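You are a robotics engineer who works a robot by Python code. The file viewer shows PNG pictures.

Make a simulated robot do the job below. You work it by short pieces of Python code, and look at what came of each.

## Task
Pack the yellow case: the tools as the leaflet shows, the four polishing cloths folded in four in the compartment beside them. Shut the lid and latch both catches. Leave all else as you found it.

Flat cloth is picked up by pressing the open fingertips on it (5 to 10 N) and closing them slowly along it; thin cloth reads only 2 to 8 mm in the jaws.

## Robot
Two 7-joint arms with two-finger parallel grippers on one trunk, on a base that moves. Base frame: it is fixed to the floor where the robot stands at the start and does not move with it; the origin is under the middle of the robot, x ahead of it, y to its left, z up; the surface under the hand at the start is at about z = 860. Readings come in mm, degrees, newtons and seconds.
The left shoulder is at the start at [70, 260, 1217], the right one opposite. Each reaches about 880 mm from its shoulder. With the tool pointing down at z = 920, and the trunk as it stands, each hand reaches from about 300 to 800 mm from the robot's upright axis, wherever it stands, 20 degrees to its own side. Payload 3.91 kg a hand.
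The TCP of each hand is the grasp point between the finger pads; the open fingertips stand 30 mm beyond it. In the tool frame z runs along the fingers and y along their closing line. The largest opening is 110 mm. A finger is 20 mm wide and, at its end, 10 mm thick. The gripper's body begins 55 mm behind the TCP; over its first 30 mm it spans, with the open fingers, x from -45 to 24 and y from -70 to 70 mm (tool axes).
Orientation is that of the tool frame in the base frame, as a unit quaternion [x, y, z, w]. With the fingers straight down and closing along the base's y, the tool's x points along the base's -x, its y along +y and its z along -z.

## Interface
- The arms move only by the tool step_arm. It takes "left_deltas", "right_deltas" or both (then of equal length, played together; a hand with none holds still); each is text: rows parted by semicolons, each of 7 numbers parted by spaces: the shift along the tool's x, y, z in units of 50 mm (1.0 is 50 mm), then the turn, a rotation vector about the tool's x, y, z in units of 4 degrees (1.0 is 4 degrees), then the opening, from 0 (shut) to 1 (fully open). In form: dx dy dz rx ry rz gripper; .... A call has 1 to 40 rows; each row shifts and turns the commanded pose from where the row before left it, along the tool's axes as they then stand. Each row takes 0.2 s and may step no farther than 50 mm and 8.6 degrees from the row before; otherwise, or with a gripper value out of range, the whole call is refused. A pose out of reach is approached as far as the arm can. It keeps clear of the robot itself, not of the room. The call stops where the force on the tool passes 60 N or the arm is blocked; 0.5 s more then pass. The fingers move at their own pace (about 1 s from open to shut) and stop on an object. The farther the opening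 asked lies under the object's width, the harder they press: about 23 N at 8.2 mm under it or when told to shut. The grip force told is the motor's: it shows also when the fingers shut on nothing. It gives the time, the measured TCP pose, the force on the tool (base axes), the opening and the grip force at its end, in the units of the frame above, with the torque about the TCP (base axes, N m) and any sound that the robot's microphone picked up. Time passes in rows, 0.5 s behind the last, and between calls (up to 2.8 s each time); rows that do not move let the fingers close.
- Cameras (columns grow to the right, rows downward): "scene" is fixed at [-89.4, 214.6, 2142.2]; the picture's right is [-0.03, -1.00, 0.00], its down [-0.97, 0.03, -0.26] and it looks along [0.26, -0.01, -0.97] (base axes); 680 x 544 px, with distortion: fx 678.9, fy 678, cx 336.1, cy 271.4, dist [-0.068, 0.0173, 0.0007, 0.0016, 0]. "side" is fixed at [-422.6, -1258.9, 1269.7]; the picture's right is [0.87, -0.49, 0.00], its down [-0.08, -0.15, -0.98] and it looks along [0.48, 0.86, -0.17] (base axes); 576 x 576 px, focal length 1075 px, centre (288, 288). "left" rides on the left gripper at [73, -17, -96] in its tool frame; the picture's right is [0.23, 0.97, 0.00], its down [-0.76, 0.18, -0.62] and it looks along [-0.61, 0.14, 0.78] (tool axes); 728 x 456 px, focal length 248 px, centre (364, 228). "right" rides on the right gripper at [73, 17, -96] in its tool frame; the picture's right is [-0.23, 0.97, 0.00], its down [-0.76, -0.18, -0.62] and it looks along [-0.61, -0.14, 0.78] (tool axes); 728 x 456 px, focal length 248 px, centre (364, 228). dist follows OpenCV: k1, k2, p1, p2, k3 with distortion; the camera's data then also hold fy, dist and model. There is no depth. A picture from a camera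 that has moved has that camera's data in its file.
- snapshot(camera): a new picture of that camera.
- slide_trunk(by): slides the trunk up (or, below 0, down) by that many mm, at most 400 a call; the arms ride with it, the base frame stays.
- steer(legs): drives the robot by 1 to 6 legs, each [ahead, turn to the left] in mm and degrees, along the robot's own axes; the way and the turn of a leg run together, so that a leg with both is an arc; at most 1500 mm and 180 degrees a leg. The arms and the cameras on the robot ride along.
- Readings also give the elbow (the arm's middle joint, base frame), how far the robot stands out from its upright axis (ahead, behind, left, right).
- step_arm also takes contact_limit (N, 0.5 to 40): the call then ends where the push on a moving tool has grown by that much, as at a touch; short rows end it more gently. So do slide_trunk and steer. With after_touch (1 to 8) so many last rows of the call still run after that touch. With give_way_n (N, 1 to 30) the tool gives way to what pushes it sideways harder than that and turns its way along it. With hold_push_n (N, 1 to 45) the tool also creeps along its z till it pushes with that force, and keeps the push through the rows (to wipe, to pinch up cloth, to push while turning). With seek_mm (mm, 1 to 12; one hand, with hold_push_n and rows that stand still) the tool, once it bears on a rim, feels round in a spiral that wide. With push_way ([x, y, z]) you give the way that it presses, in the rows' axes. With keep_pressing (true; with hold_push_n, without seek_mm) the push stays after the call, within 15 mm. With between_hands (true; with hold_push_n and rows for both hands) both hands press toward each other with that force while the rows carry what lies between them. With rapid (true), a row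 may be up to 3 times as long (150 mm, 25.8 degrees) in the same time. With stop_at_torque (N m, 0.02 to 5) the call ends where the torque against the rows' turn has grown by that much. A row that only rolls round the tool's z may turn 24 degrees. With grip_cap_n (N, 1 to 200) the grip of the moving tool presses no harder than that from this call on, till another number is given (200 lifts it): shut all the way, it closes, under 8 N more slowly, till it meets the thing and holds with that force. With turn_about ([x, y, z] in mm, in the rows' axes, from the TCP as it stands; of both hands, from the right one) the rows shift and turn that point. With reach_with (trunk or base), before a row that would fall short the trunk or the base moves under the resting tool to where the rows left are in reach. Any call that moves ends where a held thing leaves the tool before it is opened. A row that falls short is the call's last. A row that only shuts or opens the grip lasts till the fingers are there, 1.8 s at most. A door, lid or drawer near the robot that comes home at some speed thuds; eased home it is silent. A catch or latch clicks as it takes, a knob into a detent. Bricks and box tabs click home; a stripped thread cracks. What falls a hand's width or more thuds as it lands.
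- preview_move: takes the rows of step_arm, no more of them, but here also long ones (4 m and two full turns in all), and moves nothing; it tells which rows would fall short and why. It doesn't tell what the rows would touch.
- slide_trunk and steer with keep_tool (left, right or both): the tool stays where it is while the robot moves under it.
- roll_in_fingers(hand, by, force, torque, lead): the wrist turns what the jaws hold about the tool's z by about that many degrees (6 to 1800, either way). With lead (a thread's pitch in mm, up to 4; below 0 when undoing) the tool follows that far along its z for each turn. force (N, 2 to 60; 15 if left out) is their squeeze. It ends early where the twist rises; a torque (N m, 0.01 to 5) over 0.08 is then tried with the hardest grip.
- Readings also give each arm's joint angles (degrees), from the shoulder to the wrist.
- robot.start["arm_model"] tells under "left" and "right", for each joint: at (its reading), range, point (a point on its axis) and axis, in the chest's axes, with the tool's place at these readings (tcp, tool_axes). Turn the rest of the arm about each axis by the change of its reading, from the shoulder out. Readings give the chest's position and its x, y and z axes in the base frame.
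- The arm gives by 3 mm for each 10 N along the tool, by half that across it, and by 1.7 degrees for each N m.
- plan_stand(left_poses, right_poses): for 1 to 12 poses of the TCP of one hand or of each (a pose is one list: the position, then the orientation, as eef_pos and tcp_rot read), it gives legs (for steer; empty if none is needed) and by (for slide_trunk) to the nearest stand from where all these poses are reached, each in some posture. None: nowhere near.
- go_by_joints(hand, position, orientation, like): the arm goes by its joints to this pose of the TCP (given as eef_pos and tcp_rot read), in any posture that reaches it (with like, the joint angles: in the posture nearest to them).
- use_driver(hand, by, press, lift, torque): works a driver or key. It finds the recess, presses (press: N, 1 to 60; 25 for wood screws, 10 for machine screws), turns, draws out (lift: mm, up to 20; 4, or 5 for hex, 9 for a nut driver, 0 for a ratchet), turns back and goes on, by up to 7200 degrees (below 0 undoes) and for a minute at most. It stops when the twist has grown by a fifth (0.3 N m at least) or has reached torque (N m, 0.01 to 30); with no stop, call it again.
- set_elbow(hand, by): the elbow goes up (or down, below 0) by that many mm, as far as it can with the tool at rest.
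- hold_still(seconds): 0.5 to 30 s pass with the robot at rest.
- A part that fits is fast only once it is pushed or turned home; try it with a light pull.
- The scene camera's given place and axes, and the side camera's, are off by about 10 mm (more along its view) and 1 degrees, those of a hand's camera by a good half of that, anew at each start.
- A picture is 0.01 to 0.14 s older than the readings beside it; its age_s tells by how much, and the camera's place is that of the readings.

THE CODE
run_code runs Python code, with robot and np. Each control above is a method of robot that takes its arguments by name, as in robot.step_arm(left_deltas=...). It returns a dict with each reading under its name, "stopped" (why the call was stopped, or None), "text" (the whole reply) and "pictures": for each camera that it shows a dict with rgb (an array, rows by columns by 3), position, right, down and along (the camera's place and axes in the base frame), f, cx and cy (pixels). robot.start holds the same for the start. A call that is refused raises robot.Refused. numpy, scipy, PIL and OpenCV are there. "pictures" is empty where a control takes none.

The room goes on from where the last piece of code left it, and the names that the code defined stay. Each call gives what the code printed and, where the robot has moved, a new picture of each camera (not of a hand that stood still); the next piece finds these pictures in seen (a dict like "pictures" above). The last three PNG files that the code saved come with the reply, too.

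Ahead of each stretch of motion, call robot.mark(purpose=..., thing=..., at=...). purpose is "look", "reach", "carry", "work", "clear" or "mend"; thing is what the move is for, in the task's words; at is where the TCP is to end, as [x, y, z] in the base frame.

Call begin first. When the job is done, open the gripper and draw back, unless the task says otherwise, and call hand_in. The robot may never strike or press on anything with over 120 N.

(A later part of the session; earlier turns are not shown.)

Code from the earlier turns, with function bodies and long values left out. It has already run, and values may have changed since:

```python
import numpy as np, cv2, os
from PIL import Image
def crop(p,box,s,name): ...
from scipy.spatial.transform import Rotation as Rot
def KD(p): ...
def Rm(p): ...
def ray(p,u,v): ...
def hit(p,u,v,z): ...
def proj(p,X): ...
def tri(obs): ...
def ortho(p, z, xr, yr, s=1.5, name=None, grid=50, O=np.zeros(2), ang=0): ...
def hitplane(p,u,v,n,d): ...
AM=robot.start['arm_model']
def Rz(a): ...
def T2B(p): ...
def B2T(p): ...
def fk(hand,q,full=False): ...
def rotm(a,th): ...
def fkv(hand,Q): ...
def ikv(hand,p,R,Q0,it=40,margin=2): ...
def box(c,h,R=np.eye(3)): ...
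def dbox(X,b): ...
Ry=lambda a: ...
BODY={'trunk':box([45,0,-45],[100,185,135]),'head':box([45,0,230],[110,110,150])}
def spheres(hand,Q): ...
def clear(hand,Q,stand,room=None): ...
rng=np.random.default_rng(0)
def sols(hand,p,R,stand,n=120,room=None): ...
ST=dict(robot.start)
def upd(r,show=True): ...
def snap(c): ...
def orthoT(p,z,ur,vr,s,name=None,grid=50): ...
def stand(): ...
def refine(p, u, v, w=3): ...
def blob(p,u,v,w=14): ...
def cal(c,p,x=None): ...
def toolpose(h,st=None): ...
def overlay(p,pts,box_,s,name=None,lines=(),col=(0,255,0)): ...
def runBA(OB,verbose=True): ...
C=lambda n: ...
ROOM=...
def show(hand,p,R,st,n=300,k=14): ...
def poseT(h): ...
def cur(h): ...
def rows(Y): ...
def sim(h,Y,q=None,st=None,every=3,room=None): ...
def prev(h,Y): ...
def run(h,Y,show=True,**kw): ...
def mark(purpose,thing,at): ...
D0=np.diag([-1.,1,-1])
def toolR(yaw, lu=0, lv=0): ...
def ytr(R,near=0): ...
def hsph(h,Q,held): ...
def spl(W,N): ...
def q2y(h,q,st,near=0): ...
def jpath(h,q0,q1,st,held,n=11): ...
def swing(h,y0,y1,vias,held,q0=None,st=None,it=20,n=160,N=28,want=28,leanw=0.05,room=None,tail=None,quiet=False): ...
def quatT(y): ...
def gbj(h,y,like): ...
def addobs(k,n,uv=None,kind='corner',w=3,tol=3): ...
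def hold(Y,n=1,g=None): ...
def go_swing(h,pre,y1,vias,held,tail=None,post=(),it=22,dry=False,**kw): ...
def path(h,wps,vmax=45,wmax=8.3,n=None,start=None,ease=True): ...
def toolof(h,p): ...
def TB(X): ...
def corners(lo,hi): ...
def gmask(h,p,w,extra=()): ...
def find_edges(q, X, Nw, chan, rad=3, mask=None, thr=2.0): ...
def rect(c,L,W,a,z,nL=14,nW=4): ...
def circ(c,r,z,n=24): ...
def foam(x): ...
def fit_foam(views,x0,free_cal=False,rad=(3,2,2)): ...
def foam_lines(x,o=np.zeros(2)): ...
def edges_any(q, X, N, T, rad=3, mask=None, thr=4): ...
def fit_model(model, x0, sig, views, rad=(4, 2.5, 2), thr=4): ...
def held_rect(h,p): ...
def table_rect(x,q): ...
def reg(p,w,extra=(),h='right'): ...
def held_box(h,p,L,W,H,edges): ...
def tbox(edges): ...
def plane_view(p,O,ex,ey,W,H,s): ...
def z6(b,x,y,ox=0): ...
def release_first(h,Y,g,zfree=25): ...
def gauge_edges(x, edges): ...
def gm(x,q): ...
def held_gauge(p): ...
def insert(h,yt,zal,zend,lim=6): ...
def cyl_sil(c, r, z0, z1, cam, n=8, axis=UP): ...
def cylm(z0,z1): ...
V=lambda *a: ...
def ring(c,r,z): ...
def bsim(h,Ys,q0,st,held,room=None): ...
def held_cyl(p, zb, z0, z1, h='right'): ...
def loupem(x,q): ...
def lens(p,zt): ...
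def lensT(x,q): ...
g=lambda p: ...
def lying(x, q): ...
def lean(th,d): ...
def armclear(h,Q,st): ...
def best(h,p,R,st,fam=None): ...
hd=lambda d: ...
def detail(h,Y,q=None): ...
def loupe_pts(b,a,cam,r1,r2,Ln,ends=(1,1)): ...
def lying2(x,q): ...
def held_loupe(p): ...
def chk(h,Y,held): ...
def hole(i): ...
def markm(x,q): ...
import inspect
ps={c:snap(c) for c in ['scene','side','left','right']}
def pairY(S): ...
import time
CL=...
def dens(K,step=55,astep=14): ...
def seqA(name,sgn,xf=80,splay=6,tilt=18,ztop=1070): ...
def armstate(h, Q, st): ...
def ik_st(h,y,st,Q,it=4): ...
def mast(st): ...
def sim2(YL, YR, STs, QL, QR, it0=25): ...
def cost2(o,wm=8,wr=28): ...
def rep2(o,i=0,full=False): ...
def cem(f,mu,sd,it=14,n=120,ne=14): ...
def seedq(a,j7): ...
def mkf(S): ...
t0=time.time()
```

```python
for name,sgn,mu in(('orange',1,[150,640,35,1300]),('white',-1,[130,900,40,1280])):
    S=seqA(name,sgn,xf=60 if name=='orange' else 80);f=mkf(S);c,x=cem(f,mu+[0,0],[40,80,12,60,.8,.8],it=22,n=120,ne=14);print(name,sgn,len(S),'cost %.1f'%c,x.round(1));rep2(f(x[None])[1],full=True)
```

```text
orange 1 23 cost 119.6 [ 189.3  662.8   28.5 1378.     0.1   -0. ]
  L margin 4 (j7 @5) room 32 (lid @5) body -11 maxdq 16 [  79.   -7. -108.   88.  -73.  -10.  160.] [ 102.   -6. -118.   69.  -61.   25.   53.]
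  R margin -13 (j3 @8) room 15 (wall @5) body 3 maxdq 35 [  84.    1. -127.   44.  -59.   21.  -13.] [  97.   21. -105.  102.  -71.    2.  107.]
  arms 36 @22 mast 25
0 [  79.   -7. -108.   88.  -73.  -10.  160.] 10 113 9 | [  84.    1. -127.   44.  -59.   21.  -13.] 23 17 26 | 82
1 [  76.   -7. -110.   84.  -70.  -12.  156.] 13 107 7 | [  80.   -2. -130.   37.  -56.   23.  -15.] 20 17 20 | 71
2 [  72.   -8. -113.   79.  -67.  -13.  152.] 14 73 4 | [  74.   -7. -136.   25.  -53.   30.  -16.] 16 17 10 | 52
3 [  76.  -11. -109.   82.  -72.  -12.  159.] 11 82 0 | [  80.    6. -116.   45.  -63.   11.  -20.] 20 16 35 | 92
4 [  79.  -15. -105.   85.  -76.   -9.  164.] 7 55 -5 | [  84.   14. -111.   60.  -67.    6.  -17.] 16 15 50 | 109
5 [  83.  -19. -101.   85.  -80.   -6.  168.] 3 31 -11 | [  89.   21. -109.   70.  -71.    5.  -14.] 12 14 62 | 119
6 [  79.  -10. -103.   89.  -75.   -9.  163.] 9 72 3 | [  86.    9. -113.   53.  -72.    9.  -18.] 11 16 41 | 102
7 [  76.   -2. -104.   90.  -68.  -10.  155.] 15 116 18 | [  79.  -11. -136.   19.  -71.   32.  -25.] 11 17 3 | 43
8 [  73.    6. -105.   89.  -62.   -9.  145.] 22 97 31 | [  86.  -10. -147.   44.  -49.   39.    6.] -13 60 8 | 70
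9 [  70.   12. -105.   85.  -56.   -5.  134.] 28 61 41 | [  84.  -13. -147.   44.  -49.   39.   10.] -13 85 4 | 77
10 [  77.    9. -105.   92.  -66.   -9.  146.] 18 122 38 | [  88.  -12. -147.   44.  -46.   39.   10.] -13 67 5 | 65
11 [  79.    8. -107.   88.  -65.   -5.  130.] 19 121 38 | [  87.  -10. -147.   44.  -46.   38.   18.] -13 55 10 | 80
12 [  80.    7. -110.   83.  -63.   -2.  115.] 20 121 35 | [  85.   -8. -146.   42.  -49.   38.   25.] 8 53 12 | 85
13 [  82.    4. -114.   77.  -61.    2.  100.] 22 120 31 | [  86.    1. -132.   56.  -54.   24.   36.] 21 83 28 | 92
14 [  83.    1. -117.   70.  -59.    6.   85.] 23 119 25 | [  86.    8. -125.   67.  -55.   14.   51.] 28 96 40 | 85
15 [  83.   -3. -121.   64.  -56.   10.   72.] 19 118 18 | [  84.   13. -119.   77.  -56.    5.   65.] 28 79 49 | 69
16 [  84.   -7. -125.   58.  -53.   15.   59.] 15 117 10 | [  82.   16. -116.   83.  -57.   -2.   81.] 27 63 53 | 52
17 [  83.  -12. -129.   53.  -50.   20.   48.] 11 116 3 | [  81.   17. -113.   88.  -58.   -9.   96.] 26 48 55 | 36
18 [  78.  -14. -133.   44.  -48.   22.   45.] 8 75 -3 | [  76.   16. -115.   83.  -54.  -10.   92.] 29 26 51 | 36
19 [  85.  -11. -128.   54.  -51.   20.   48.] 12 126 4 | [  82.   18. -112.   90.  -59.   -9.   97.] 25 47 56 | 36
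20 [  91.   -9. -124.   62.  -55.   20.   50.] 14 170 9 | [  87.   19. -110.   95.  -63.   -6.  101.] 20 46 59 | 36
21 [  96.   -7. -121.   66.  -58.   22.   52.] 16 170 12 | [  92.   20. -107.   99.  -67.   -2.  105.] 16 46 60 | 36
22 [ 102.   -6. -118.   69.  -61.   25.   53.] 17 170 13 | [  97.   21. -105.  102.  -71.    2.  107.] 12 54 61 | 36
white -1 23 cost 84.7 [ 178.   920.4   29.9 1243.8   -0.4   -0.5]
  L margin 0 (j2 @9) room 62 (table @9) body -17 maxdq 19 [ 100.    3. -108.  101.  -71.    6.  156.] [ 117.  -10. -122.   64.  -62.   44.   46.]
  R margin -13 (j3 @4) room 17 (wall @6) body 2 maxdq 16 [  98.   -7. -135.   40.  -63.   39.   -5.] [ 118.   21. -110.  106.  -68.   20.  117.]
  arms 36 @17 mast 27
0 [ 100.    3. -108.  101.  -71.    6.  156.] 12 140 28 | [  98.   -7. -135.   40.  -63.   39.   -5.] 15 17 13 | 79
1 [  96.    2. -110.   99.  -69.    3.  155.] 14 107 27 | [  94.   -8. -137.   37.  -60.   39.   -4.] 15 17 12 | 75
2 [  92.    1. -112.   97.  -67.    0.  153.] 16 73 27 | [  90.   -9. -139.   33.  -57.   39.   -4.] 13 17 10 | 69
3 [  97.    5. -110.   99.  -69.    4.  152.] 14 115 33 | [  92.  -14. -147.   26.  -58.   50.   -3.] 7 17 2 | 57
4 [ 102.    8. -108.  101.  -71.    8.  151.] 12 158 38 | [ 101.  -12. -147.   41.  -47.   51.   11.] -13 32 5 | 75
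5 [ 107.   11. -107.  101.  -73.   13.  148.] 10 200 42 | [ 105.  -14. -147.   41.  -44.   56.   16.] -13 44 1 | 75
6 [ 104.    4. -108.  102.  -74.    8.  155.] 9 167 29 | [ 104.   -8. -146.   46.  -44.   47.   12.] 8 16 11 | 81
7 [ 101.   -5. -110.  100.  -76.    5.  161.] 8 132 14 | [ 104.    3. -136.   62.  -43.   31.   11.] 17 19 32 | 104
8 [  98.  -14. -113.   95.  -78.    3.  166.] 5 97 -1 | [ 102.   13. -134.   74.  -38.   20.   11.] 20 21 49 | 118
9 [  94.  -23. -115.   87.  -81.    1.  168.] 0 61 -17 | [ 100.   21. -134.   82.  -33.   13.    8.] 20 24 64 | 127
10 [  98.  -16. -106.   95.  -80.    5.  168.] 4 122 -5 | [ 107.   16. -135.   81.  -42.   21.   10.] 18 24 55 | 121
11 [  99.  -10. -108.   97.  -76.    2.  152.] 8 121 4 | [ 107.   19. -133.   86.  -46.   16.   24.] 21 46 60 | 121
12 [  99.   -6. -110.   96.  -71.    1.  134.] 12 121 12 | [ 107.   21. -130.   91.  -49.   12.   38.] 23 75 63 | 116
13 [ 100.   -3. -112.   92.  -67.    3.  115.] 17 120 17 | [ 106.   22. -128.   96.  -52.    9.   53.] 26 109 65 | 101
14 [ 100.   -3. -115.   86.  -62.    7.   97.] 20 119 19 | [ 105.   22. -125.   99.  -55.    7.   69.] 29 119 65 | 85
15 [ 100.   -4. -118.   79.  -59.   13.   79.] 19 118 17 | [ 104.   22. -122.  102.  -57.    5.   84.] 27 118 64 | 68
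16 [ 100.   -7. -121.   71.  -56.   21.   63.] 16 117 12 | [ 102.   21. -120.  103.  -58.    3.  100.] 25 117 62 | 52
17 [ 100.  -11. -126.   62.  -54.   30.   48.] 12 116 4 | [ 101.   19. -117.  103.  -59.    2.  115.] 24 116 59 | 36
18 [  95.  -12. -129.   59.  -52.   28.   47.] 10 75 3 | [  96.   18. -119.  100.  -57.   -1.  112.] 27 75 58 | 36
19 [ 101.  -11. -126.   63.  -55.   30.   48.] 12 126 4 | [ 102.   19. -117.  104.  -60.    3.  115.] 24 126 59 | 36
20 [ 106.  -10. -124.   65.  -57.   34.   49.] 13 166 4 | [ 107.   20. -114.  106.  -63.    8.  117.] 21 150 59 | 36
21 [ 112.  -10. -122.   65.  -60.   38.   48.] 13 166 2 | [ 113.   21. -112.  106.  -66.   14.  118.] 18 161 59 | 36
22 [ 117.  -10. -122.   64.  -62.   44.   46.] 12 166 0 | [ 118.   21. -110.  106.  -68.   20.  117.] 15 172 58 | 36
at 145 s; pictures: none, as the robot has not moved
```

```python
def rel(S,st0,st1):
    # pair state that rides along when the base goes from st0 to st1 (batched over stands)
    S=np.array(np.broadcast_to(S,st0.shape[:-1]+(8,)));a=np.radians(st1[...,2]-st0[...,2]);x=S[...,0]-st0[...,0];y=S[...,1]-st0[...,1]
    S[...,0]=st1[...,0]+np.cos(a)*x-np.sin(a)*y;S[...,1]=st1[...,1]+np.sin(a)*x+np.cos(a)*y;S[...,2]+=st1[...,3]-st0[...,3];S[...,3]+=np.degrees(a);return S
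def lin(a,b,n): return a[:,None]+(b-a)[:,None]*(np.arange(1,n+1)/n)[None,:,None]
KA=91.4
def kpt(u,z,t=0,sp=6,d=113): return [u,277+(u-459)*0.024,z,KA,d,t,sp,60]
def mkhome(sgn,xf):
    SA=seqA('pink',sgn,xf=xf,ztop=1000);SK=dens([kpt(500,1085),kpt(555,1000),kpt(420,875,15),kpt(415,960,8),kpt(415,1000,0)])
    def f(X):
        n=len(X);H_=X[:,:4];K_=H_.copy();K_[:,2]=X[:,6];B=lambda s:np.tile(s,(n,1))
        hov=rel(SK[0],K_,H_);T=lin(H_,K_,6)
        S=np.concatenate([np.tile(SA,(n,1,1)),lin(B(SA[-1]),hov,5),rel(hov[:,None],np.repeat(H_[:,None],6,1),T),np.tile(SK[1:],(n,1,1))],1)
        STs=np.concatenate([np.repeat(H_[:,None],len(SA)+5,1),T,np.repeat(K_[:,None],len(SK)-1,1)],1)
        YL,YR=pairY(S);o=sim2(YL,YR,STs,seedq(X[:,4],140),seedq(X[:,5],50));return cost2(o)+0.03*(X[:,2]-X[:,6]),o
    return f
res={}
for sgn,xf,mu in((1,60,[35,520,50,1350]),(-1,40,[47,480,48,1350])):
    f=mkhome(sgn,xf);c,x=cem(f,mu+[-.3,-.8,-20],[40,50,6,40,.5,.5,12],it=18,n=100,ne=12);res[sgn]=x;print(sgn,'cost %.1f'%c,x.round(1));rep2(f(x[None])[1],full=True)
```

```text
| 25
19 [ 109.  -12. -128.   70.  -52.   37.   26.] 11 120 0 | [ 103.   15. -104.  118.  -73.   -0.  163.] 8 62 51 | 29
20 [ 114.  -11. -126.   71.  -54.   41.   25.] 11 166 0 | [ 108.   16. -101.  119.  -75.    6.  164.] 7 90 51 | 33
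21 [ 119.  -11. -126.   70.  -56.   45.   24.] 11 211 -3 | [113.  17. -98. 119. -76.  12. 164.] 7 114 51 | 31
22 [ 119.   -3. -117.   80.  -62.   38.   42.] 19 228 11 | [114.  18. -98. 117. -75.  16. 145.] 8 118 52 | 36
23 [ 120.    4. -111.   90.  -66.   33.   62.] 18 245 24 | [116.  18. -98. 113. -75.  20. 125.] 9 125 52 | 36
24 [ 120.    9. -105.   98.  -69.   29.   83.] 14 262 34 | [118.  16. -99. 108. -74.  24. 104.] 9 137 49 | 36
25 [ 121.   13. -100.  106.  -72.   27.  104.] 12 279 40 | [ 120.   13. -100.  102.  -74.   29.   83.] 9 155 42 | 36
26 [123.  15. -96. 112. -74.  27. 126.] 9 296 43 | [ 122.    9. -103.   94.  -74.   34.   63.] 10 180 33 | 36
27 [123.  15. -96. 112. -74.  27. 126.] 9 277 43 | [ 122.    9. -103.   94.  -74.   34.   63.] 10 125 33 | 36
28 [123.  15. -96. 112. -74.  27. 126.] 9 210 43 | [ 122.    9. -103.   94.  -74.   34.   63.] 10 50 33 | 36
29 [123.  15. -96. 112. -74.  27. 126.] 9 109 43 | [ 122.    9. -103.   94.  -74.   34.   63.] 10 28 33 | 36
30 [123.  15. -96. 112. -74.  27. 126.] 9 63 43 | [ 122.    9. -103.   94.  -74.   34.   63.] 10 13 33 | 36
31 [123.  15. -96. 112. -74.  27. 126.] 9 51 43 | [ 122.    9. -103.   94.  -74.   34.   63.] 10 24 33 | 36
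32 [123.  15. -96. 112. -74.  27. 126.] 9 65 43 | [ 122.    9. -103.   94.  -74.   34.   63.] 10 53 33 | 36
33 [ 118.   16. -100.  110.  -73.   22.  122.] 11 29 47 | [ 118.    6. -106.   89.  -72.   31.   60.] 12 26 29 | 36
34 [ 113.   16. -104.  107.  -71.   17.  117.] 12 -6 50 | [ 113.    3. -110.   82.  -69.   29.   56.] 14 -8 25 | 36
35 [ 111.   13. -104.  115.  -71.    8.  127.] 13 28 45 | [ 110.    9. -107.   97.  -66.   17.   65.] 17 10 38 | 36
36 [ 109.    8. -105.  122.  -71.    0.  137.] 12 62 36 | [ 107.   13. -107.  110.  -64.    6.   72.] 19 -9 46 | 36
37 [ 106.    1. -107.  127.  -73.   -8.  149.] 10 55 23 | [ 104.   16. -108.  120.  -63.   -5.   78.] 21 -26 52 | 36
38 [ 104.   -9. -111.  129.  -76.  -14.  161.] 8 20 6 | [ 100.   17. -111.  129.  -62.  -18.   83.] 14 -19 55 | 36
39 [ 108.   -4. -105.  131.  -74.   -6.  158.] 9 66 13 | [ 106.   17. -108.  129.  -63.   -7.   84.] 14 0 54 | 36
40 [113.   0. -99. 131. -73.   2. 155.] 11 113 19 | [ 112.   18. -105.  128.  -64.    4.   85.] 16 18 54 | 36
41 [115.   7. -95. 128. -70.  13. 148.] 13 129 31 | [ 116.   17. -103.  120.  -66.   20.   81.] 17 25 50 | 36
-1 cost 116.8 [  75.3  415.5   56.1 1300.4   -0.4   -1.1  -18.8]
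  L margin 11 (j5 @39) room -6 (lid @35) body 4 maxdq 23 [  98.    9. -118.  109.  -62.   -1.  128.] [ 103.    3. -106.  130.  -67.   -5.  145.]
  R margin 12 (j3 @6) room -27 (leaflet @38) body 7 maxdq 24 [ 101.    7. -132.   82.  -51.   17.   45.] [ 105.   13. -111.  125.  -62.    2.   90.]
  arms 24 @19 mast 88
0 [  98.    9. -118.  109.  -62.   -1.  128.] 21 140 41 | [ 101.    7. -132.   82.  -51.   17.   45.] 21 136 39 | 136
1 [  94.    9. -120.  106.  -60.   -4.  126.] 23 107 40 | [  98.    6. -133.   79.  -49.   15.   44.] 20 107 38 | 135
2 [  90.    8. -122.  102.  -58.   -7.  124.] 25 73 39 | [  94.    5. -135.   75.  -47.   14.   43.] 19 73 36 | 134
3 [  94.   10. -121.  102.  -59.   -2.  121.] 24 105 43 | [  96.    2. -134.   70.  -49.   20.   41.] 19 105 31 | 132
4 [  98.   12. -120.  100.  -61.    3.  118.] 23 137 47 | [  98.   -1. -135.   63.  -51.   26.   39.] 19 136 25 | 128
5 [ 101.   14. -120.   98.  -62.    7.  114.] 22 168 49 | [ 100.   -5. -137.   54.  -53.   34.   36.] 17 168 17 | 122
6 [ 105.   15. -120.   95.  -63.   12.  110.] 20 200 51 | [ 100.  -11. -142.   42.  -54.   45.   33.] 11 199 6 | 113
7 [ 102.   12. -120.  103.  -63.    2.  120.] 20 167 46 | [ 100.    2. -127.   65.  -56.   21.   36.] 25 154 29 | 131
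8 [  99.    7. -121.  108.  -65.   -7.  130.] 19 132 37 | [  98.   11. -124.   81.  -52.    6.   41.] 29 114 45 | 139
9 [  95.    0. -123.  111.  -68.  -15.  141.] 16 97 25 | [  95.   17. -125.   93.  -47.   -6.   44.] 29 73 57 | 142
10 [  91.   -9. -126.  111.  -72.  -21.  152.] 12 61 9 | [  92.   23. -127.  102.  -41.  -18.   43.] 27 35 67 | 143
11 [  97.   -2. -119.  116.  -69.  -11.  147.] 15 116 22 | [  99.   21. -125.  102.  -52.   -5.   48.] 29 72 62 | 143
12 [  97.    3. -120.  112.  -64.  -11.  125.] 20 121 30 | [  98.   21. -123.  106.  -55.   -7.   64.] 29 55 62 | 135
13 [  97.    6. -120.  106.  -59.   -8.  103.] 24 121 35 | [  97.   20. -121.  109.  -58.   -9.   81.] 26 63 60 | 119
14 [  97.    6. -122.   99.  -55.   -3.   84.] 28 120 36 | [  95.   18. -119.  110.  -60.  -10.   97.] 23 71 57 | 102
15 [  97.    4. -123.   91.  -52.    4.   66.] 27 119 32 | [  94.   15. -118.  111.  -62.  -10.  113.] 21 70 53 | 86
16 [  97.    1. -126.   83.  -50.   12.   51.] 23 118 26 | [  93.   13. -116.  110.  -64.  -10.  128.] 20 83 49 | 69
17 [  97.   -4. -129.   75.  -49.   20.   37.] 19 117 18 | [  91.   11. -114.  108.  -65.  -11.  142.] 19 85 44 | 52
18 [  97.   -9. -133.   67.  -48.   27.   24.] 14 116 9 | [  90.    8. -112.  105.  -66.  -11.  154.] 17 89 40 | 26
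19 [  92.  -10. -136.   63.  -46.   26.   22.] 12 75 7 | [  86.    7. -115.  101.  -63.  -14.  151.] 21 57 38 | 23
20 [  97.   -9. -133.   68.  -48.   28.   24.] 14 120 10 | [  90.    8. -112.  105.  -66.  -11.  154.] 17 91 40 | 26
21 [ 102.   -7. -131.   71.  -50.   30.   25.] 15 166 11 | [  95.    9. -109.  109.  -69.   -6.  158.] 14 115 41 | 29
22 [ 107.   -6. -129.   74.  -52.   33.   26.] 16 211 11 | [ 100.   10. -106.  111.  -71.   -1.  160.] 12 142 42 | 32
23 [ 108.    0. -122.   85.  -56.   26.   43.] 23 228 23 | [ 103.   12. -105.  113.  -70.    2.  144.] 13 150 45 | 36
24 [ 109.    6. -116.   95.  -59.   20.   63.] 24 245 33 | [ 105.   13. -105.  113.  -69.    5.  127.] 14 160 47 | 36
25 [ 110.   10. -111.  104.  -62.   16.   83.] 21 262 40 | [ 107.   14. -105.  112.  -68.    9.  110.] 15 173 47 | 36
26 [ 111.   13. -107.  113.  -65.   13.  105.] 19 274 44 | [ 109.   13. -105.  110.  -68.   14.   94.] 16 177 45 | 36
27 [ 113.   13. -104.  120.  -67.   12.  128.] 17 279 44 | [ 112.   11. -105.  107.  -67.   19.   77.] 16 186 41 | 36
28 [ 113.   13. -104.  120.  -67.   12.  128.] 17 256 44 | [ 112.   11. -105.  107.  -67.   19.   77.] 16 103 41 | 36
29 [ 113.   13. -104.  120.  -67.   12.  128.] 17 187 44 | [ 112.   11. -105.  107.  -67.   19.   77.] 16 65 41 | 36
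30 [ 113.   13. -104.  120.  -67.   12.  128.] 17 113 44 | [ 112.   11. -105.  107.  -67.   19.   77.] 16 43 41 | 36
31 [ 113.   13. -104.  120.  -67.   12.  128.] 17 76 44 | [ 112.   11. -105.  107.  -67.   19.   77.] 16 27 41 | 36
32 [ 113.   13. -104.  120.  -67.   12.  128.] 17 60 44 | [ 112.   11. -105.  107.  -67.   19.   77.] 16 34 41 | 36
33 [ 113.   13. -104.  120.  -67.   12.  128.] 17 65 44 | [ 112.   11. -105.  107.  -67.   19.   77.] 16 53 41 | 36
34 [ 108.   14. -108.  115.  -65.    7.  121.] 18 29 47 | [ 107.    8. -109.   99.  -65.   16.   72.] 18 26 38 | 36
35 [ 103.   15. -111.  109.  -63.    4.  114.] 20 -6 49 | [ 102.    5. -112.   91.  -63.   14.   66.] 20 -8 33 | 36
36 [ 100.   11. -113.  116.  -64.   -6.  123.] 20 28 43 | [  99.    9. -113.  102.  -61.    3.   72.] 23 10 41 | 36
37 [  97.    5. -115.  120.  -66.  -16.  132.] 18 62 34 | [  96.   11. -114.  111.  -59.   -9.   77.] 25 -9 45 | 36
38 [  93.   -2. -119.  122.  -69.  -24.  142.] 15 55 20 | [  92.   12. -117.  119.  -57.  -21.   81.] 25 -26 47 | 36
39 [  88.  -11. -124.  123.  -73.  -31.  154.] 10 20 4 | [  87.   12. -121.  124.  -57.  -34.   84.] 19 -19 47 | 36
40 [  94.   -8. -118.  127.  -72.  -24.  154.] 11 66 10 | [  93.   12. -118.  127.  -60.  -25.   89.] 16 0 47 | 36
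41 [  99.   -4. -112.  131.  -71.  -16.  152.] 13 113 15 | [  99.   13. -115.  129.  -61.  -15.   92.] 14 18 47 | 36
42 [ 103.    3. -106.  130.  -67.   -5.  145.] 13 130 29 | [ 105.   13. -111.  125.  -62.    2.   90.] 18 25 47 | 36
at 145 s; pictures: none, as the robot has not moved
```

```python
def pairY(S):
    # S[...,9]=cu,cv,z of the fingertips,ang(right->left),dist,tilt(fingers toward pair's forward),splay,open,roll
    S=np.asarray(S,float);sh=S.shape[:-1];S=S.reshape(-1,S.shape[-1]);a=np.radians(S[:,3]);e=np.stack([np.cos(a),np.sin(a),0*a],1);f=np.stack([np.sin(a),-np.cos(a),0*a],1);out=[]
    ro=S[:,8:9] if S.shape[1]>8 else 0
    for sg,yaw in((1,S[:,3]-180),(-1,S[:,3])):
        R=(Rot.from_rotvec(-e*np.radians(S[:,5:6]))*Rot.from_rotvec(-f*np.radians(sg*S[:,6:7]+ro))).as_matrix()@toolR(yaw)
        d=R[:,:,2];an=np.degrees(np.arccos(np.clip(-d[:,2],-1,1)));n=np.maximum(np.hypot(d[:,0],d[:,1]),1e-12);l=d[:,:2]/n[:,None]*an[:,None]
        M=Rot.from_rotvec(np.radians(np.c_[l[:,1],-l[:,0],0*an])).as_matrix().transpose(0,2,1)@R@D0;y=np.degrees(np.arctan2(M[:,1,0],M[:,0,0]));y+=360*np.round((yaw-y)/360)
        tip=S[:,:3]+sg*e*S[:,4:5]/2
        out.append(np.c_[tip-30*d,y,l,S[:,7]].reshape(sh+(7,)))
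    return out
def rel(S,st0,st1):
    S=np.array(np.broadcast_to(S,st0.shape[:-1]+(np.shape(S)[-1],)));a=np.radians(st1[...,2]-st0[...,2]);x=S[...,0]-st0[...,0];y=S[...,1]-st0[...,1]
    S[...,0]=st1[...,0]+np.cos(a)*x-np.sin(a)*y;S[...,1]=st1[...,1]+np.sin(a)*x+np.cos(a)*y;S[...,2]+=st1[...,3]-st0[...,3];S[...,3]+=np.degrees(a);return S
ad9=lambda S:np.c_[S,np.zeros(len(S))]
def kP(u,z,t=0,ro=8): return [u,295+(u-459)*0.024,z,91.4,113,t,6,60,ro]
def kQ(v,z,t=0,u=430): return [u-(v-277)*0.024,v,z,1.4,113,t,6,60,0]
SKP=dens([kP(470,1085),kP(535,1000),kP(410,875,10),kP(405,960,5),kP(405,1000,0)])
SKQ=dens([kQ(340,1085),kQ(375,1000),kQ(245,875,-12),kQ(240,960,-6),kQ(260,1000,0)])
def mkhome(sgn,xf,SK):
    SA=ad9(seqA('pink',sgn,xf=xf,ztop=1000))
    def f(X):
        n=len(X);H_=X[:,:4];K_=H_.copy();K_[:,2]=X[:,6];B=lambda s:np.tile(s,(n,1))
        hov=rel(SK[0],K_,H_);T=lin(H_,K_,6)
        S=np.concatenate([np.tile(SA,(n,1,1)),lin(B(SA[-1]),hov,5),rel(hov[:,None],np.repeat(H_[:,None],6,1),T),np.tile(SK[1:],(n,1,1))],1)
        STs=np.concatenate([np.repeat(H_[:,None],len(SA)+5,1),T,np.repeat(K_[:,None],len(SK)-1,1)],1)
        YL,YR=pairY(S);o=sim2(YL,YR,STs,seedq(X[:,4],140),seedq(X[:,5],50));return cost2(o)+0.03*(X[:,2]-X[:,6]),o
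    return f
res={}
for nm,SK,hk in(('P',SKP,-20),('Q',SKQ,-42)):
  for sgn,xf,mu in((1,60,[35,520,50,1350]),(-1,40,[47,480,48,1350])):
    f=mkhome(sgn,xf,SK);c,x=cem(f,mu+[-.3,-.8,hk],[40,50,6,40,.5,.5,12],it=16,n=90,ne=12);res[nm,sgn]=x;print(nm,sgn,'cost %.1f'%c,x.round(1));o=f(x[None])[1];rep2(o);print('   ',o['drL'][0,-16:].round(),'\n   ',o['drR'][0,-16:].round())
```

```text
P 1 cost 47.3 [  52.4  491.8   54.5 1188.8   -0.2   -1.1  -16.3]
  L margin 8 (j7 @5) room 14 (lid @34) body 5 maxdq 22 [ 105.    5. -101.  119.  -75.    9.  146.] [109.   4. -89. 123. -72.   6. 140.]
  R margin 8 (j5 @26) room 9 (leaflet @37) body 13 maxdq 22 [ 117.   18. -130.  101.  -55.   19.   48.] [ 121.   20. -109.  127.  -68.   19.   88.]
  arms 35 @18 mast 113
    [291. 265. 181. 111.  85.  80.  95.  54.  14.  43.  63.  47.  25.  70. 102. 118.] 
    [176.  92.  63.  42.  38.  55.  71.  38.  11.  15.  10.   9.  12.  24.  40.  49.]
P -1 cost 45.7 [  65.1  462.6   51.7 1353.7   -0.4   -1.1  -12.5]
  L margin 11 (j2 @10) room 14 (lid @35) body 1 maxdq 22 [  90.    8. -120.  111.  -61.  -10.  136.] [  93.   -1. -109.  121.  -61.  -16.  132.]
  R margin 13 (j2 @6) room 9 (leaflet @38) body 10 maxdq 19 [  96.    6. -134.   82.  -48.   11.   43.] [ 100.   16. -118.  128.  -66.   -8.   95.]
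  arms 30 @19 mast 106
    [265. 233. 160. 114.  92.  86.  95.  54.  14.  43.  63.  47.  25.  70. 104. 131.] 
    [129.  90.  71.  52.  49.  62.  71.  38.  11.  15.  10.   9.  12.  24.  40.  49.]
Q 1 cost 64.2 [  34.3  553.9   50.9 1364.    -0.    -0.9  -41.4]
  L margin 4 (j7 @5) room -0 (lid @38) body -4 maxdq 23 [  83.   -3. -112.  109.  -71.  -14.  147.] [  96.    9. -118.   85.  -61.   14.   31.]
  R margin 8 (j7 @24) room 12 (leaflet @38) body -0 maxdq 27 [  96.   19. -133.   98.  -48.    1.   41.] [  92.    1. -108.  103.  -68.   -7.  148.]
  arms 29 @18 mast 136
    [296. 296. 218.  93.  39.  27.  51.  38.  29.  22.  15.   7.  -0.   9.  18.  27.] 
    [288. 243. 200. 151. 150. 178. 166. 169. 160. 127.  93.  52.  12.  21.  36.  75.]
Q -1 cost 60.2 [  17.2  534.5   43.6 1388.8   -0.2   -0.9  -38.5]
  L margin 6 (j2 @10) room -0 (lid @39) body -11 maxdq 25 [  82.    4. -117.  109.  -66.  -16.  147.] [  96.    6. -123.   83.  -56.   15.   28.]
  R margin 8 (j2 @35) room 12 (leaflet @39) body -3 maxdq 17 [  92.    6. -134.   79.  -47.    9.   33.] [  90.   -0. -111.  100.  -66.   -8.  149.]
  arms 23 @39 mast 169
    [296. 296. 179.  83.  37.  31.  51.  38.  29.  22.  15.   7.  -0.   9.  18.  27.] 
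    [280. 246. 193. 164. 164. 188. 166. 169. 160. 127.  93.  52.  12.  21.  36.  75.]
at 145 s; pictures: none, as the robot has not moved
```

```python
sc=cal('scene',ps['scene']);sd_=cal('side',ps['side'])
t,R=toolpose('right')
def corn(a,b): return np.array([[x,y,z] for x in(a[0],b[0]) for y in(a[1],b[1]) for z in(a[2],b[2])],float)
def boxlines(X): return [X[[i,j]] for i in range(8) for j in range(i) if bin(i^j).count('1')==1]
L=[np.array([t+R@[x,17,-100] for x in(60,80,100)])]
pts=np.array([t+R@[x,17,-100] for x in(60,80,100)])
overlay(sc,pts,(50,120,170,210),9,'a.png')
LE=TB([[309,129,861],[481,129,1130],[481,-297,1130],[309,-297,861],[309,129,861]])
overlay(sd_,pts,(150,130,576,450),3,'b.png',lines=[LE])
p0=C('S0');Image.fromarray(p0['rgb']).resize((1360,1088),Image.LANCZOS).save('c.png')
```

```text
at 145 s; pictures: a.png, b.png, c.png
```

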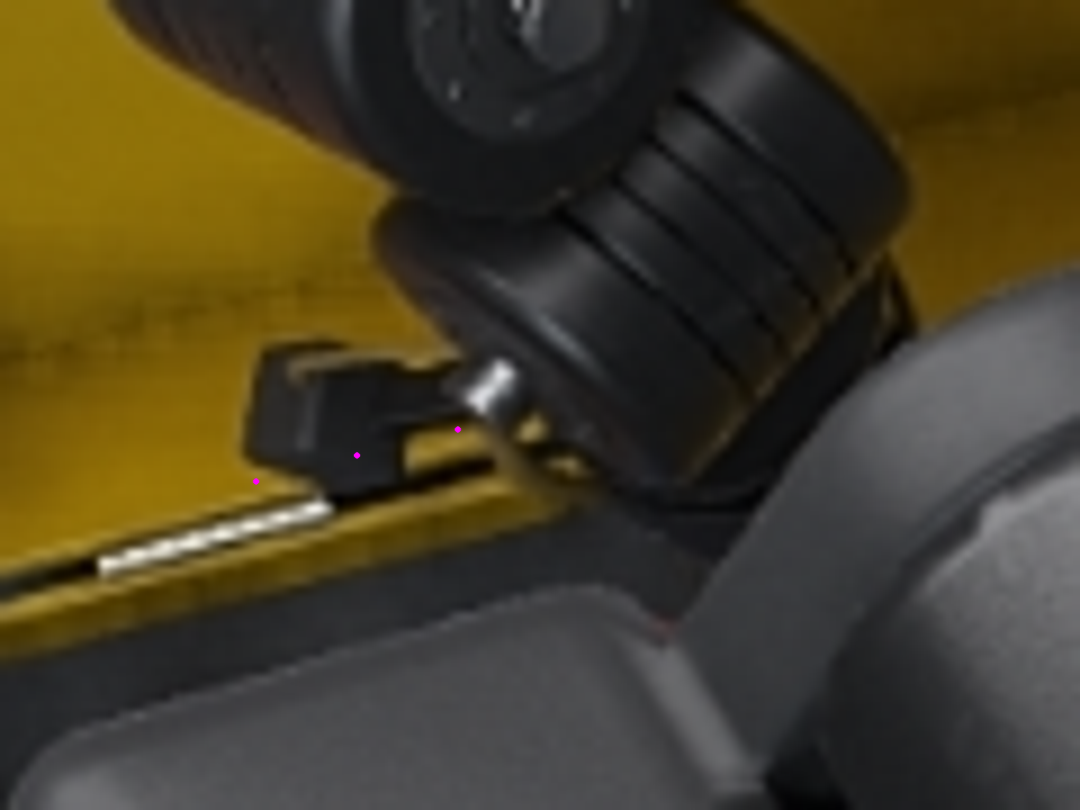

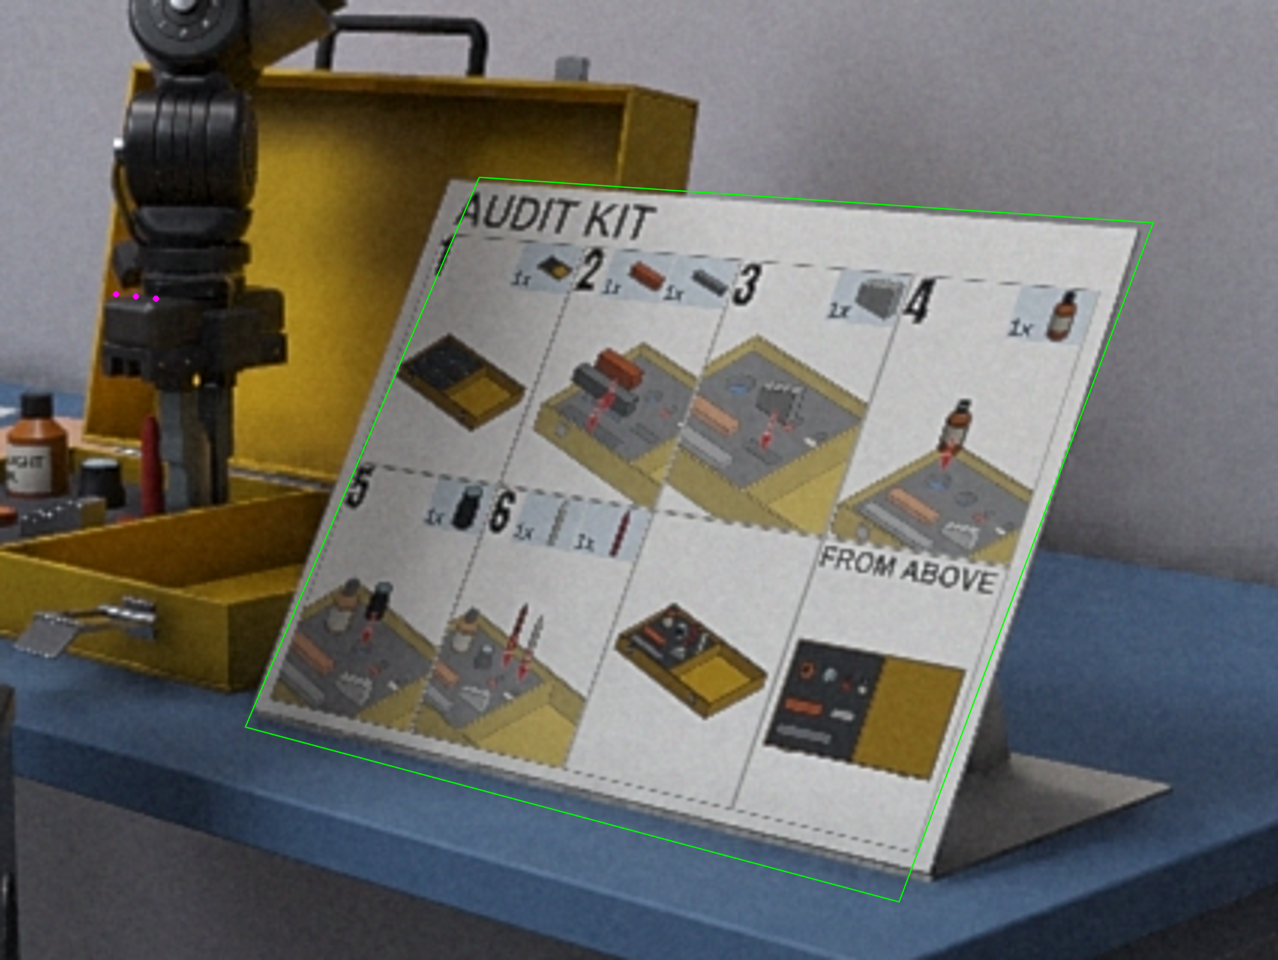

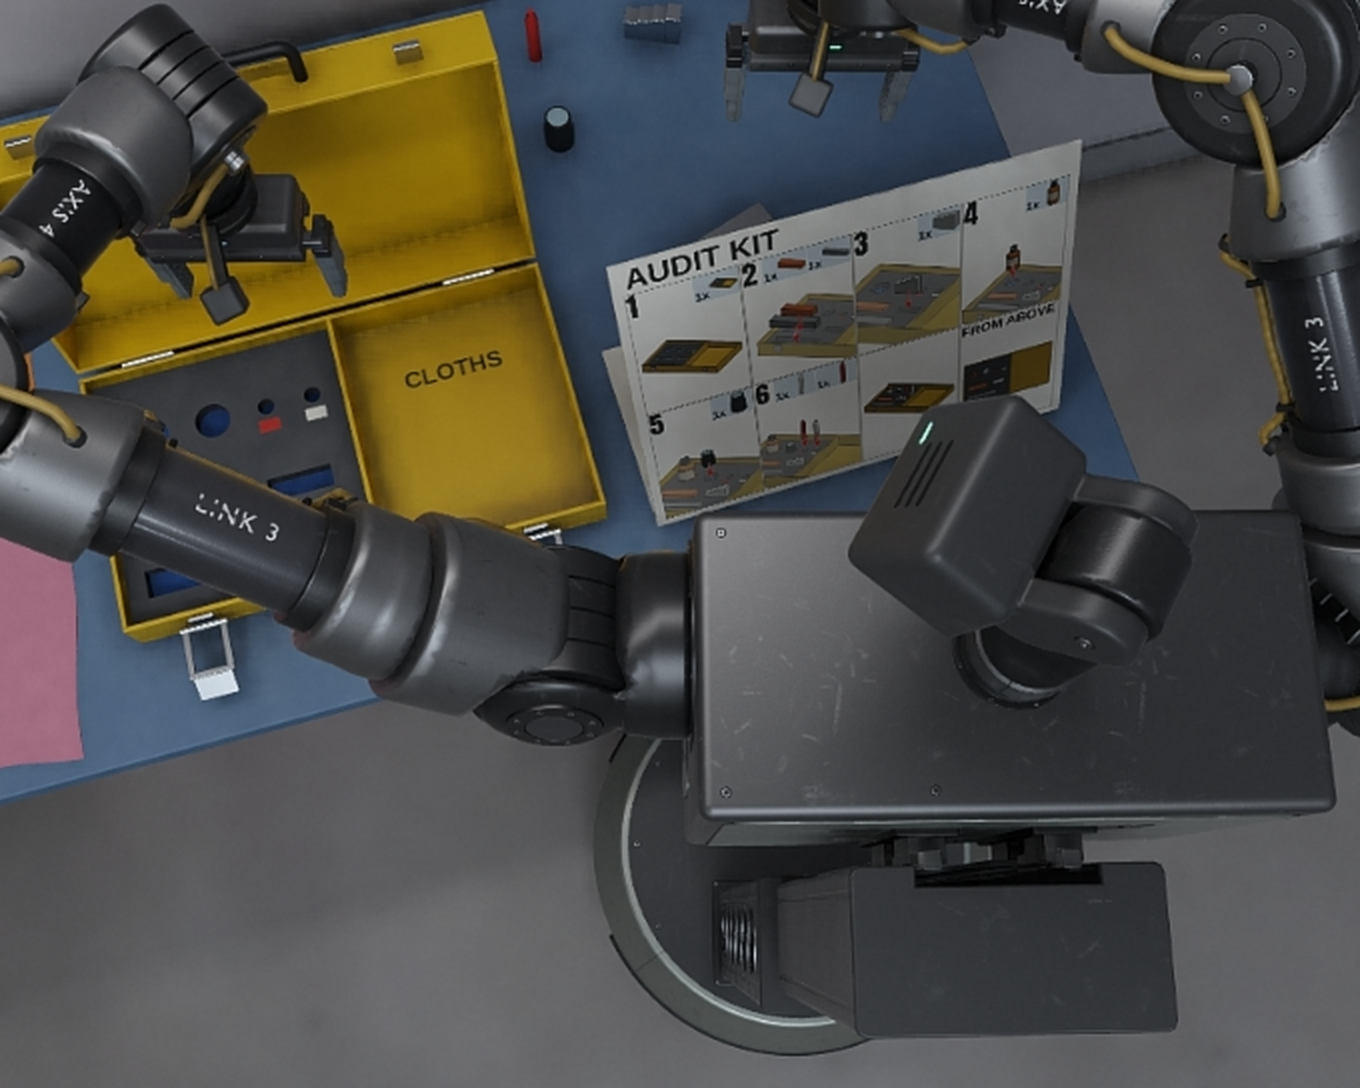

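```python
LC=[]
for a,b in(((303.7,133.2),(299.3,189.6)),((329.7,261.8),(234,365.3)),((540.7,70.2),(528.7,205.3)),((529.3,204.2),(459.7,420.3))):
    X,e=tri([(p0,*a),(sd_,*b)]);LC.append(B2T(X));print(B2T(X).round(1),e)
print(B2T(hit(p0,301,175,863)).round())
```

```text
[ 459.2  128.1 1130.3] [0.7 0.7]
[309.1 120.2 873.2] [1.2 1.2]
[ 480.2 -289.4 1127.5] [0.2 0.2]
[ 329.2 -297.   869.1] [0.3 0.3]
[503. 129. 863.]
at 145 s; pictures: none, as the robot has not moved
```

```python
Ry=lambda a:Rot.from_euler('y',a,degrees=True).as_matrix()
ROOM['leaflet']=box([396,-84.5,1000],[4,210,151],Rz(2.8)@Ry(30.4))
RL=Rz(1.37)@Ry(12);HG=np.array([587,402.5,912.])
LIDSOLID=ROOM.pop('lid')
for k,c,h_ in(('lidplate',[56,0,130],[3,232,131]),('lidtop',[29,0,258],[30,232,3]),('lidR',[29,-229,130],[30,3,131]),('lidL',[29,229,130],[30,3,131])): ROOM[k]=box(HG+RL@np.array(c,float),h_,RL)
def spheres(hand,Q):
    t,Rt,pts,axs=fkv(hand,Q);S=[];r=[]
    for a,b,rr,n in((1,3,58,7),(3,4,52,5),(4,5,48,2),(5,6,45,2)):
        for s in np.linspace(0,1,n): S.append(pts[:,a]*(1-s)+pts[:,b]*s);r.append(rr)
    for o,rr in(([-10,45,-80],38),([-10,-45,-80],38),([-10,0,-100],42),([83,19 if hand=='right' else -19,-109],20)):
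        S.append(t+Rt@np.array(o,float));r.append(rr)
    return np.stack(S,1),np.array(r),pts
SKP=dens([kP(480,1085),kP(555,1000),kP(428,875,10),kP(420,940,5),kP(430,1000,0)])
f=mkhome(-1,45,SKP);c,x=cem(f,[65,462,52,1330,-.4,-1.1,-12],[30,40,5,40,.4,.4,10],it=22,n=100,ne=12);print('cost %.1f'%c,x.round(1));o=f(x[None])[1];rep2(o);print('   ',o['drL'][0,-16:].round(),'\n   ',o['drR'][0,-16:].round())
for z in(1270,1300,1340,1380,1417):
    x2=x.copy();x2[3]=z;c,o=f(x2[None]);print(z,c);rep2(o)
XH=x
```

```text
cost 25.9 [  63.6  452.8   52.1 1344.4   -0.4   -1.1   -7.5]
  L margin 11 (j5 @10) room 25 (case @40) body 2 maxdq 22 [  92.    8. -120.  110.  -62.   -8.  135.] [  95.   -1. -108.  115.  -60.  -11.  122.]
  R margin 13 (j2 @6) room 13 (leaflet @40) body 10 maxdq 20 [  97.    6. -133.   81.  -48.   13.   43.] [ 101.   19. -118.  128.  -66.   -6.   96.]
  arms 29 @19 mast 107
    [136.  97.  78.  74.  83.  54.  33.  29.  75.  63.  40.  25.  57.  80. 100. 124.] 
    [55. 41. 41. 54. 80. 54. 33. 29. 32. 20. 14. 13. 16. 24. 29. 33.]
1270 [27.73982704]
  L margin 7 (j7 @10) room 25 (case @40) body 4 maxdq 22 [ 100.   10. -114.  117.  -66.   -1.  140.] [ 102.    0. -100.  119.  -65.   -3.  127.]
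  R margin 9 (j4 @42) room 13 (leaflet @40) body 10 maxdq 20 [ 105.    8. -131.   87.  -52.   17.   45.] [ 114.   20. -117.  132.  -64.    5.   99.]
  arms 35 @19 mast 107
1300 [26.38381994]
  L margin 9 (j5 @10) room 25 (case @40) body 3 maxdq 22 [  97.    9. -116.  114.  -64.   -4.  138.] [  99.   -0. -103.  118.  -63.   -6.  126.]
  R margin 11 (j7 @22) room 13 (leaflet @40) body 10 maxdq 20 [ 102.    7. -132.   85.  -51.   15.   44.] [ 109.   20. -118.  131.  -65.    0.   98.]
  arms 33 @19 mast 107
1340 [25.89627331]
  L margin 10 (j5 @10) room 25 (case @40) body 2 maxdq 22 [  92.    8. -119.  111.  -62.   -8.  135.] [  95.   -1. -108.  115.  -60.  -11.  123.]
  R margin 13 (j7 @22) room 13 (leaflet @40) body 10 maxdq 20 [  97.    6. -133.   82.  -49.   13.   43.] [ 102.   19. -118.  128.  -66.   -5.   96.]
  arms 30 @19 mast 107
1380 [26.57014659]
  L margin 11 (j2 @10) room 25 (case @40) body 1 maxdq 22 [  88.    7. -122.  106.  -59.  -11.  132.] [  91.   -2. -112.  112.  -56.  -14.  119.]
  R margin 12 (j5 @27) room 13 (leaflet @40) body 8 maxdq 20 [  93.    5. -135.   77.  -47.   11.   41.] [  94.   20. -117.  125.  -68.  -11.   93.]
  arms 28 @19 mast 107
1417 [28.55318128]
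  L margin 9 (j3 @19) room 25 (case @40) body -1 maxdq 22 [  84.    7. -124.  102.  -56.  -13.  128.] [  88.   -3. -117.  109.  -53.  -17.  116.]
  R margin 9 (j5 @27) room 13 (leaflet @40) body 5 maxdq 22 [  88.    3. -136.   72.  -45.   11.   39.] [  87.   21. -115.  120.  -71.  -15.   89.]
  arms 26 @19 mast 107
at 145 s; pictures: none, as the robot has not moved
```

```python
def pstate(name,z,inset=14,op=60):
    n,f=map(np.array,CL[name]);c=(n+f)/2;ang=np.degrees(np.arctan2(*(n-f)[::-1]))%360;return np.array([*c,z,ang,np.linalg.norm(n-f)-2*inset,0,0,op,0.])
def mkpick(name,H0,zt):
    s0=pstate(name,930);s1=pstate(name,862);s2=pstate(name,960);lay=ad9(seqA('pink',-1,xf=45))[6]
    def f(X):
        n=len(X);S_=np.c_[X[:,:3],np.full(n,zt)];B=lambda s:np.tile(s,(n,1));H_=B(np.r_[H0[:3],zt]);tg=rel(lay,H_,S_)
        S=np.concatenate([np.tile(np.array([s0,s1,s2]),(n,1,1)),lin(B(s2),tg,5)],1);YL,YR=pairY(S)
        o=sim2(YL,YR,np.repeat(S_[:,None],8,1),seedq(np.full(n,-.4),140),seedq(np.full(n,-1.1),50));return 3*cost2(o,wr=16)+0.02*np.linalg.norm(X[:,:2]-H0[:2],axis=1)+0.03*np.abs(X[:,2]-H0[2]),o
    return f
for zt in(1300,1417):
  for name,mu in(('orange',[170,620,35]),('yellow',[70,750,55]),('white',[160,950,35])):
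    f=mkpick(name,XH,zt);c,x=cem(f,mu,[30,60,8],it=12,n=80,ne=10);print(zt,name,'cost %.1f'%c,x.round(1),'dir',np.degrees(np.arctan2(*(x[:2]-XH[:2])[::-1])).round(),np.linalg.norm(x[:2]-XH[:2]).round());rep2(f(x[None])[1])
```

```text
1300 orange cost 1.1 [180.3 625.9  33.2] dir 56.0 209.0
  L margin 12 (j7 @2) room 73 (table @1) body 6 maxdq 10 [  92.   -8. -109.   91.  -70.    2.  159.] [ 102.   19. -113.  104.  -69.    7.  119.]
  R margin 8 (j3 @1) room 20 (wall @0) body 11 maxdq 12 [  99.    2. -144.   58.  -45.   33.    6.] [ 101.   -8. -134.   51.  -58.   37.   30.]
  arms 83 @1 mast 25
1300 yellow cost -4.5 [116.2 627.6  63.5] dir 73.0 183.0
  L margin 19 (j5 @7) room 73 (table @1) body 43 maxdq 11 [  98.   11. -121.   93.  -60.    7.  109.] [ 105.   18. -117.  104.  -65.    8.  120.]
  R margin 14 (j2 @7) room 73 (table @1) body 11 maxdq 12 [  97.   -3. -136.   55.  -53.   31.   38.] [ 102.   -9. -136.   52.  -56.   38.   32.]
  arms 119 @7 mast 29
1300 white cost 5.5 [170.9 936.3  34. ] dir 77.0 495.0
  L margin 13 (j5 @2) room 73 (table @1) body 10 maxdq 10 [  93.   -6. -111.   90.  -69.    3.  150.] [ 103.   19. -114.  104.  -68.    7.  119.]
  R margin 8 (j3 @1) room 21 (wall @0) body 11 maxdq 12 [  98.    2. -143.   56.  -46.   34.   10.] [ 101.   -8. -135.   51.  -58.   37.   31.]
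  arms 90 @1 mast 25
1417 orange cost 16.1 [189.8 689.8  28. ] dir 62.0 269.0
  L margin 8 (j7 @2) room 73 (table @1) body -7 maxdq 15 [  78.  -12. -116.   83.  -65.   -9.  161.] [  91.   16. -121.   95.  -59.   -2.  114.]
  R margin 7 (j3 @1) room 20 (wall @0) body 1 maxdq 23 [  86.   -0. -146.   52.  -38.   27.    3.] [  84.  -13. -134.   30.  -60.   33.   20.]
  arms 61 @1 mast 25
1417 yellow cost 0.2 [111.4 657.1  67.8] dir 77.0 210.0
  L margin 21 (j2 @1) room 73 (table @1) body 20 maxdq 15 [  85.    1. -126.   79.  -54.    1.  104.] [  92.   15. -122.   95.  -58.   -1.  114.]
  R margin 11 (j2 @7) room 73 (table @1) body 5 maxdq 19 [  86.    5. -138.   60.  -45.   19.   41.] [  88.  -12. -143.   39.  -49.   36.   32.]
  arms 114 @7 mast 25
1417 white cost 17.3 [ 184.8 1015.8   26.7] dir 78.0 576.0
  L margin 12 (j2 @1) room 73 (table @1) body -0 maxdq 15 [  79.   -9. -117.   86.  -64.   -9.  157.] [  91.   16. -122.   95.  -59.   -2.  114.]
  R margin 7 (j3 @1) room 21 (wall @0) body 1 maxdq 23 [  86.   -1. -145.   52.  -40.   27.    6.] [  84.  -13. -135.   30.  -59.   33.   20.]
  arms 67 @1 mast 25
at 145 s; pictures: none, as the robot has not moved
```

```python
from scipy.optimize import minimize
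def arcs(st,legs,n=8):
    out=[np.array(st,float)]
    for a,t in legs:
        s=out[-1];k=np.arange(1,n+1)/n;tt=np.radians(t)*k;ch=a*k*np.sinc(tt/2/np.pi);d=np.radians(s[2])+tt/2
        out+=list(np.c_[s[0]+ch*np.cos(d),s[1]+ch*np.sin(d),s[2]+t*k,np.full(n,s[3])])
    return np.array(out)
HANG=[]
def driveclear(sts,QL,QR,extra=None):
    o=[]
    for h,Q in(('left',QL),('right',QR)):
        S,r,_=spheres(h,np.array([Q],float));S=S[0];t,Rt=fk(h,Q);S=np.vstack([S,t+Rt@[0,0,15.]]);r=np.r_[r,22]
        if extra is not None: S=np.vstack([S]+[t+[0,0,-e] for e in extra]);r=np.r_[r,[12]*len(extra)]
        W=np.einsum('nij,kj->nki',Rot.from_euler('z',sts[:,2:3],degrees=True).as_matrix(),S)+sts[:,None,[0,1,3]]
        o.append(np.min([(dbox(W,b)-r).min(1) for b in ROOM.values()],0))
    return o[0],o[1],mast(sts)
def plandrive(st,goal,QL,QR,nl=2,tries=12,wm=22,wr=30,extra=None):
    bs=[]
    for k in range(tries):
        def c(x):
            L=x.reshape(-1,2)*[100,20];s=arcs(st,L,6);a,b,m=driveclear(s,QL,QR,extra)
            return np.sum(np.sqrt((L[:,0]/250)**2+(L[:,1]/45)**2+1e-4))+0.01*(np.maximum(0,wr-a)**2+np.maximum(0,wr-b)**2+np.maximum(0,wm-m)**2)[1:].sum()
        def e(x): return (arcs(st,x.reshape(-1,2)*[100,20],1)[-1,:3]-goal[:3])/[100,100,20]
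        r=minimize(c,rng.standard_normal(2*nl)*1.5,constraints={'type':'eq','fun':e},method='SLSQP',options={'maxiter':40})
        if np.abs(e(r.x)).max()<2e-3: bs.append((r.fun,r.x.reshape(-1,2)*[100,20]))
    if not bs: return print('none')
    cc,L=min(bs,key=lambda b:b[0]);a,b,m=driveclear(arcs(st,L),QL,QR,extra);print('cost %.2f'%cc,L.round(1).tolist(),'clear L %.0f R %.0f mast %.0f'%(a.min(),b.min(),m.min()));return L
HOME=np.array([63,453,52,1300.])
f=mkhome(-1,45,SKP);o=f(np.r_[HOME,-.4,-1.1,-8][None])[1];QL0,QR0=o['QL'][0,0],o['QR'][0,0];print(QL0.round(),QR0.round())
HELD=[[0,0,15,18]]
y0=cur('right');st=stand()
Y=release_first('right',path('right',[[y0[0],y0[1],1000,y0[3],0,0,34],[500,435,1070,y0[3]-30,0,0,50],[495,480,1130,-183,0,0,70]]),34)
chk('right',Y,HELD);qR,_=sim('right',Y,every=0);YR0=Y
yl=q2y('left',QL0,st,0);print(yl.round())
yl=np.r_[yl[:2],1130,yl[3],0,0];Q,ok=ik_st('left',np.r_[yl,0],np.array([st]),QL0[None],30);qL=Q[0];print(qL.round(),ok);YL0=yl
jpath('left',ST['left_joint angles'],qL,st,HELD)
for nl in(2,3): plandrive(st,HOME,qL,qR,nl)
```

```text
[  96.    9. -116.  114.  -65.   -4.  138.] [ 102.    7. -132.   85.  -50.   15.   44.]
16 rows; margin [21, 21, 19, 15, 12, 11, 10, 9, 8, 7, 7, 6, 6, 5, 5, 5, 5] 
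clear [-24, -24, -24, 7, 41, 56, 62, 63, 58, 56, 57, 59, 63, 67, 70, 74, 75] 
maxdq [0, 3, 6, 10, 10, 9, 9, 8, 8, 8, 8, 8, 7, 7, 7, 3] [  95.   19. -101.  119.  -79.   -1.   62.] every row is in reach
[ 329.  609. 1076.   -5.   -0.    0.]
[ 103.   11. -112.  118.  -67.    2.  141.] [ True]
[  -9.  854. 1307.   49.   -0.   -0.] [-15. 124.  14. 117. -70.  27. 130.] 514 460 119 [-210.  723. 1621.]
[ -44.  849. 1264.   58.    8.   -3.] [ -3. 113.   1. 117. -70.  25. 131.] 494 438 132 [-270.  714. 1562.]
[ -39.  831. 1210.   62.   16.   -8.] [  9. 101. -12. 117. -70.  22. 132.] 452 390 140 [-300.  715. 1490.]
[   3.  806. 1159.   63.   24.  -14.] [ 21.  90. -24. 117. -69.  20. 134.] 394 324 142 [-298.  728. 1416.]
[  71.  773. 1124.   59.   28.  -21.] [ 32.  79. -37. 118. -69.  17. 135.] 320 261 139 [-264.  750. 1352.]
[ 148.  732. 1109.   50.   29.  -27.] [ 44.  67. -49. 118. -69.  15. 136.] 263 223 130 [-204.  779. 1311.]
[ 219.  685. 1109.   39.   25.  -32.] [ 56.  56. -62. 118. -68.  12. 137.] 242 195 116 [-126.  805. 1297.]
[ 273.  639. 1116.   26.   18.  -32.] [ 67.  45. -74. 118. -68.  10. 138.] 228 178 99 [ -40.  823. 1313.]
[ 305.  603. 1121.   14.   11.  -27.] [ 79.  33. -87. 118. -68.   7. 139.] 225 178 81 [  45.  825. 1356.]
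[ 322.  591. 1124.    3.    4.  -16.] [  91.   22. -100.  118.  -67.    4.  140.] 239 179 63 [ 120.  806. 1417.]
[ 329.  609. 1130.   -5.   -0.    0.] [ 103.   11. -112.  118.  -67.    2.  141.] 256 185 42 [ 180.  766. 1488.]
cost 13.38 [[-1198.4, -245.9], [639.7, 248.5]] clear L 120 R 22 mast 35
cost 3.28 [[-101.7, 41.4], [294.1, 9.7], [19.7, -48.5]] clear L 181 R 75 mast 22
at 145 s; pictures: scene, side
```

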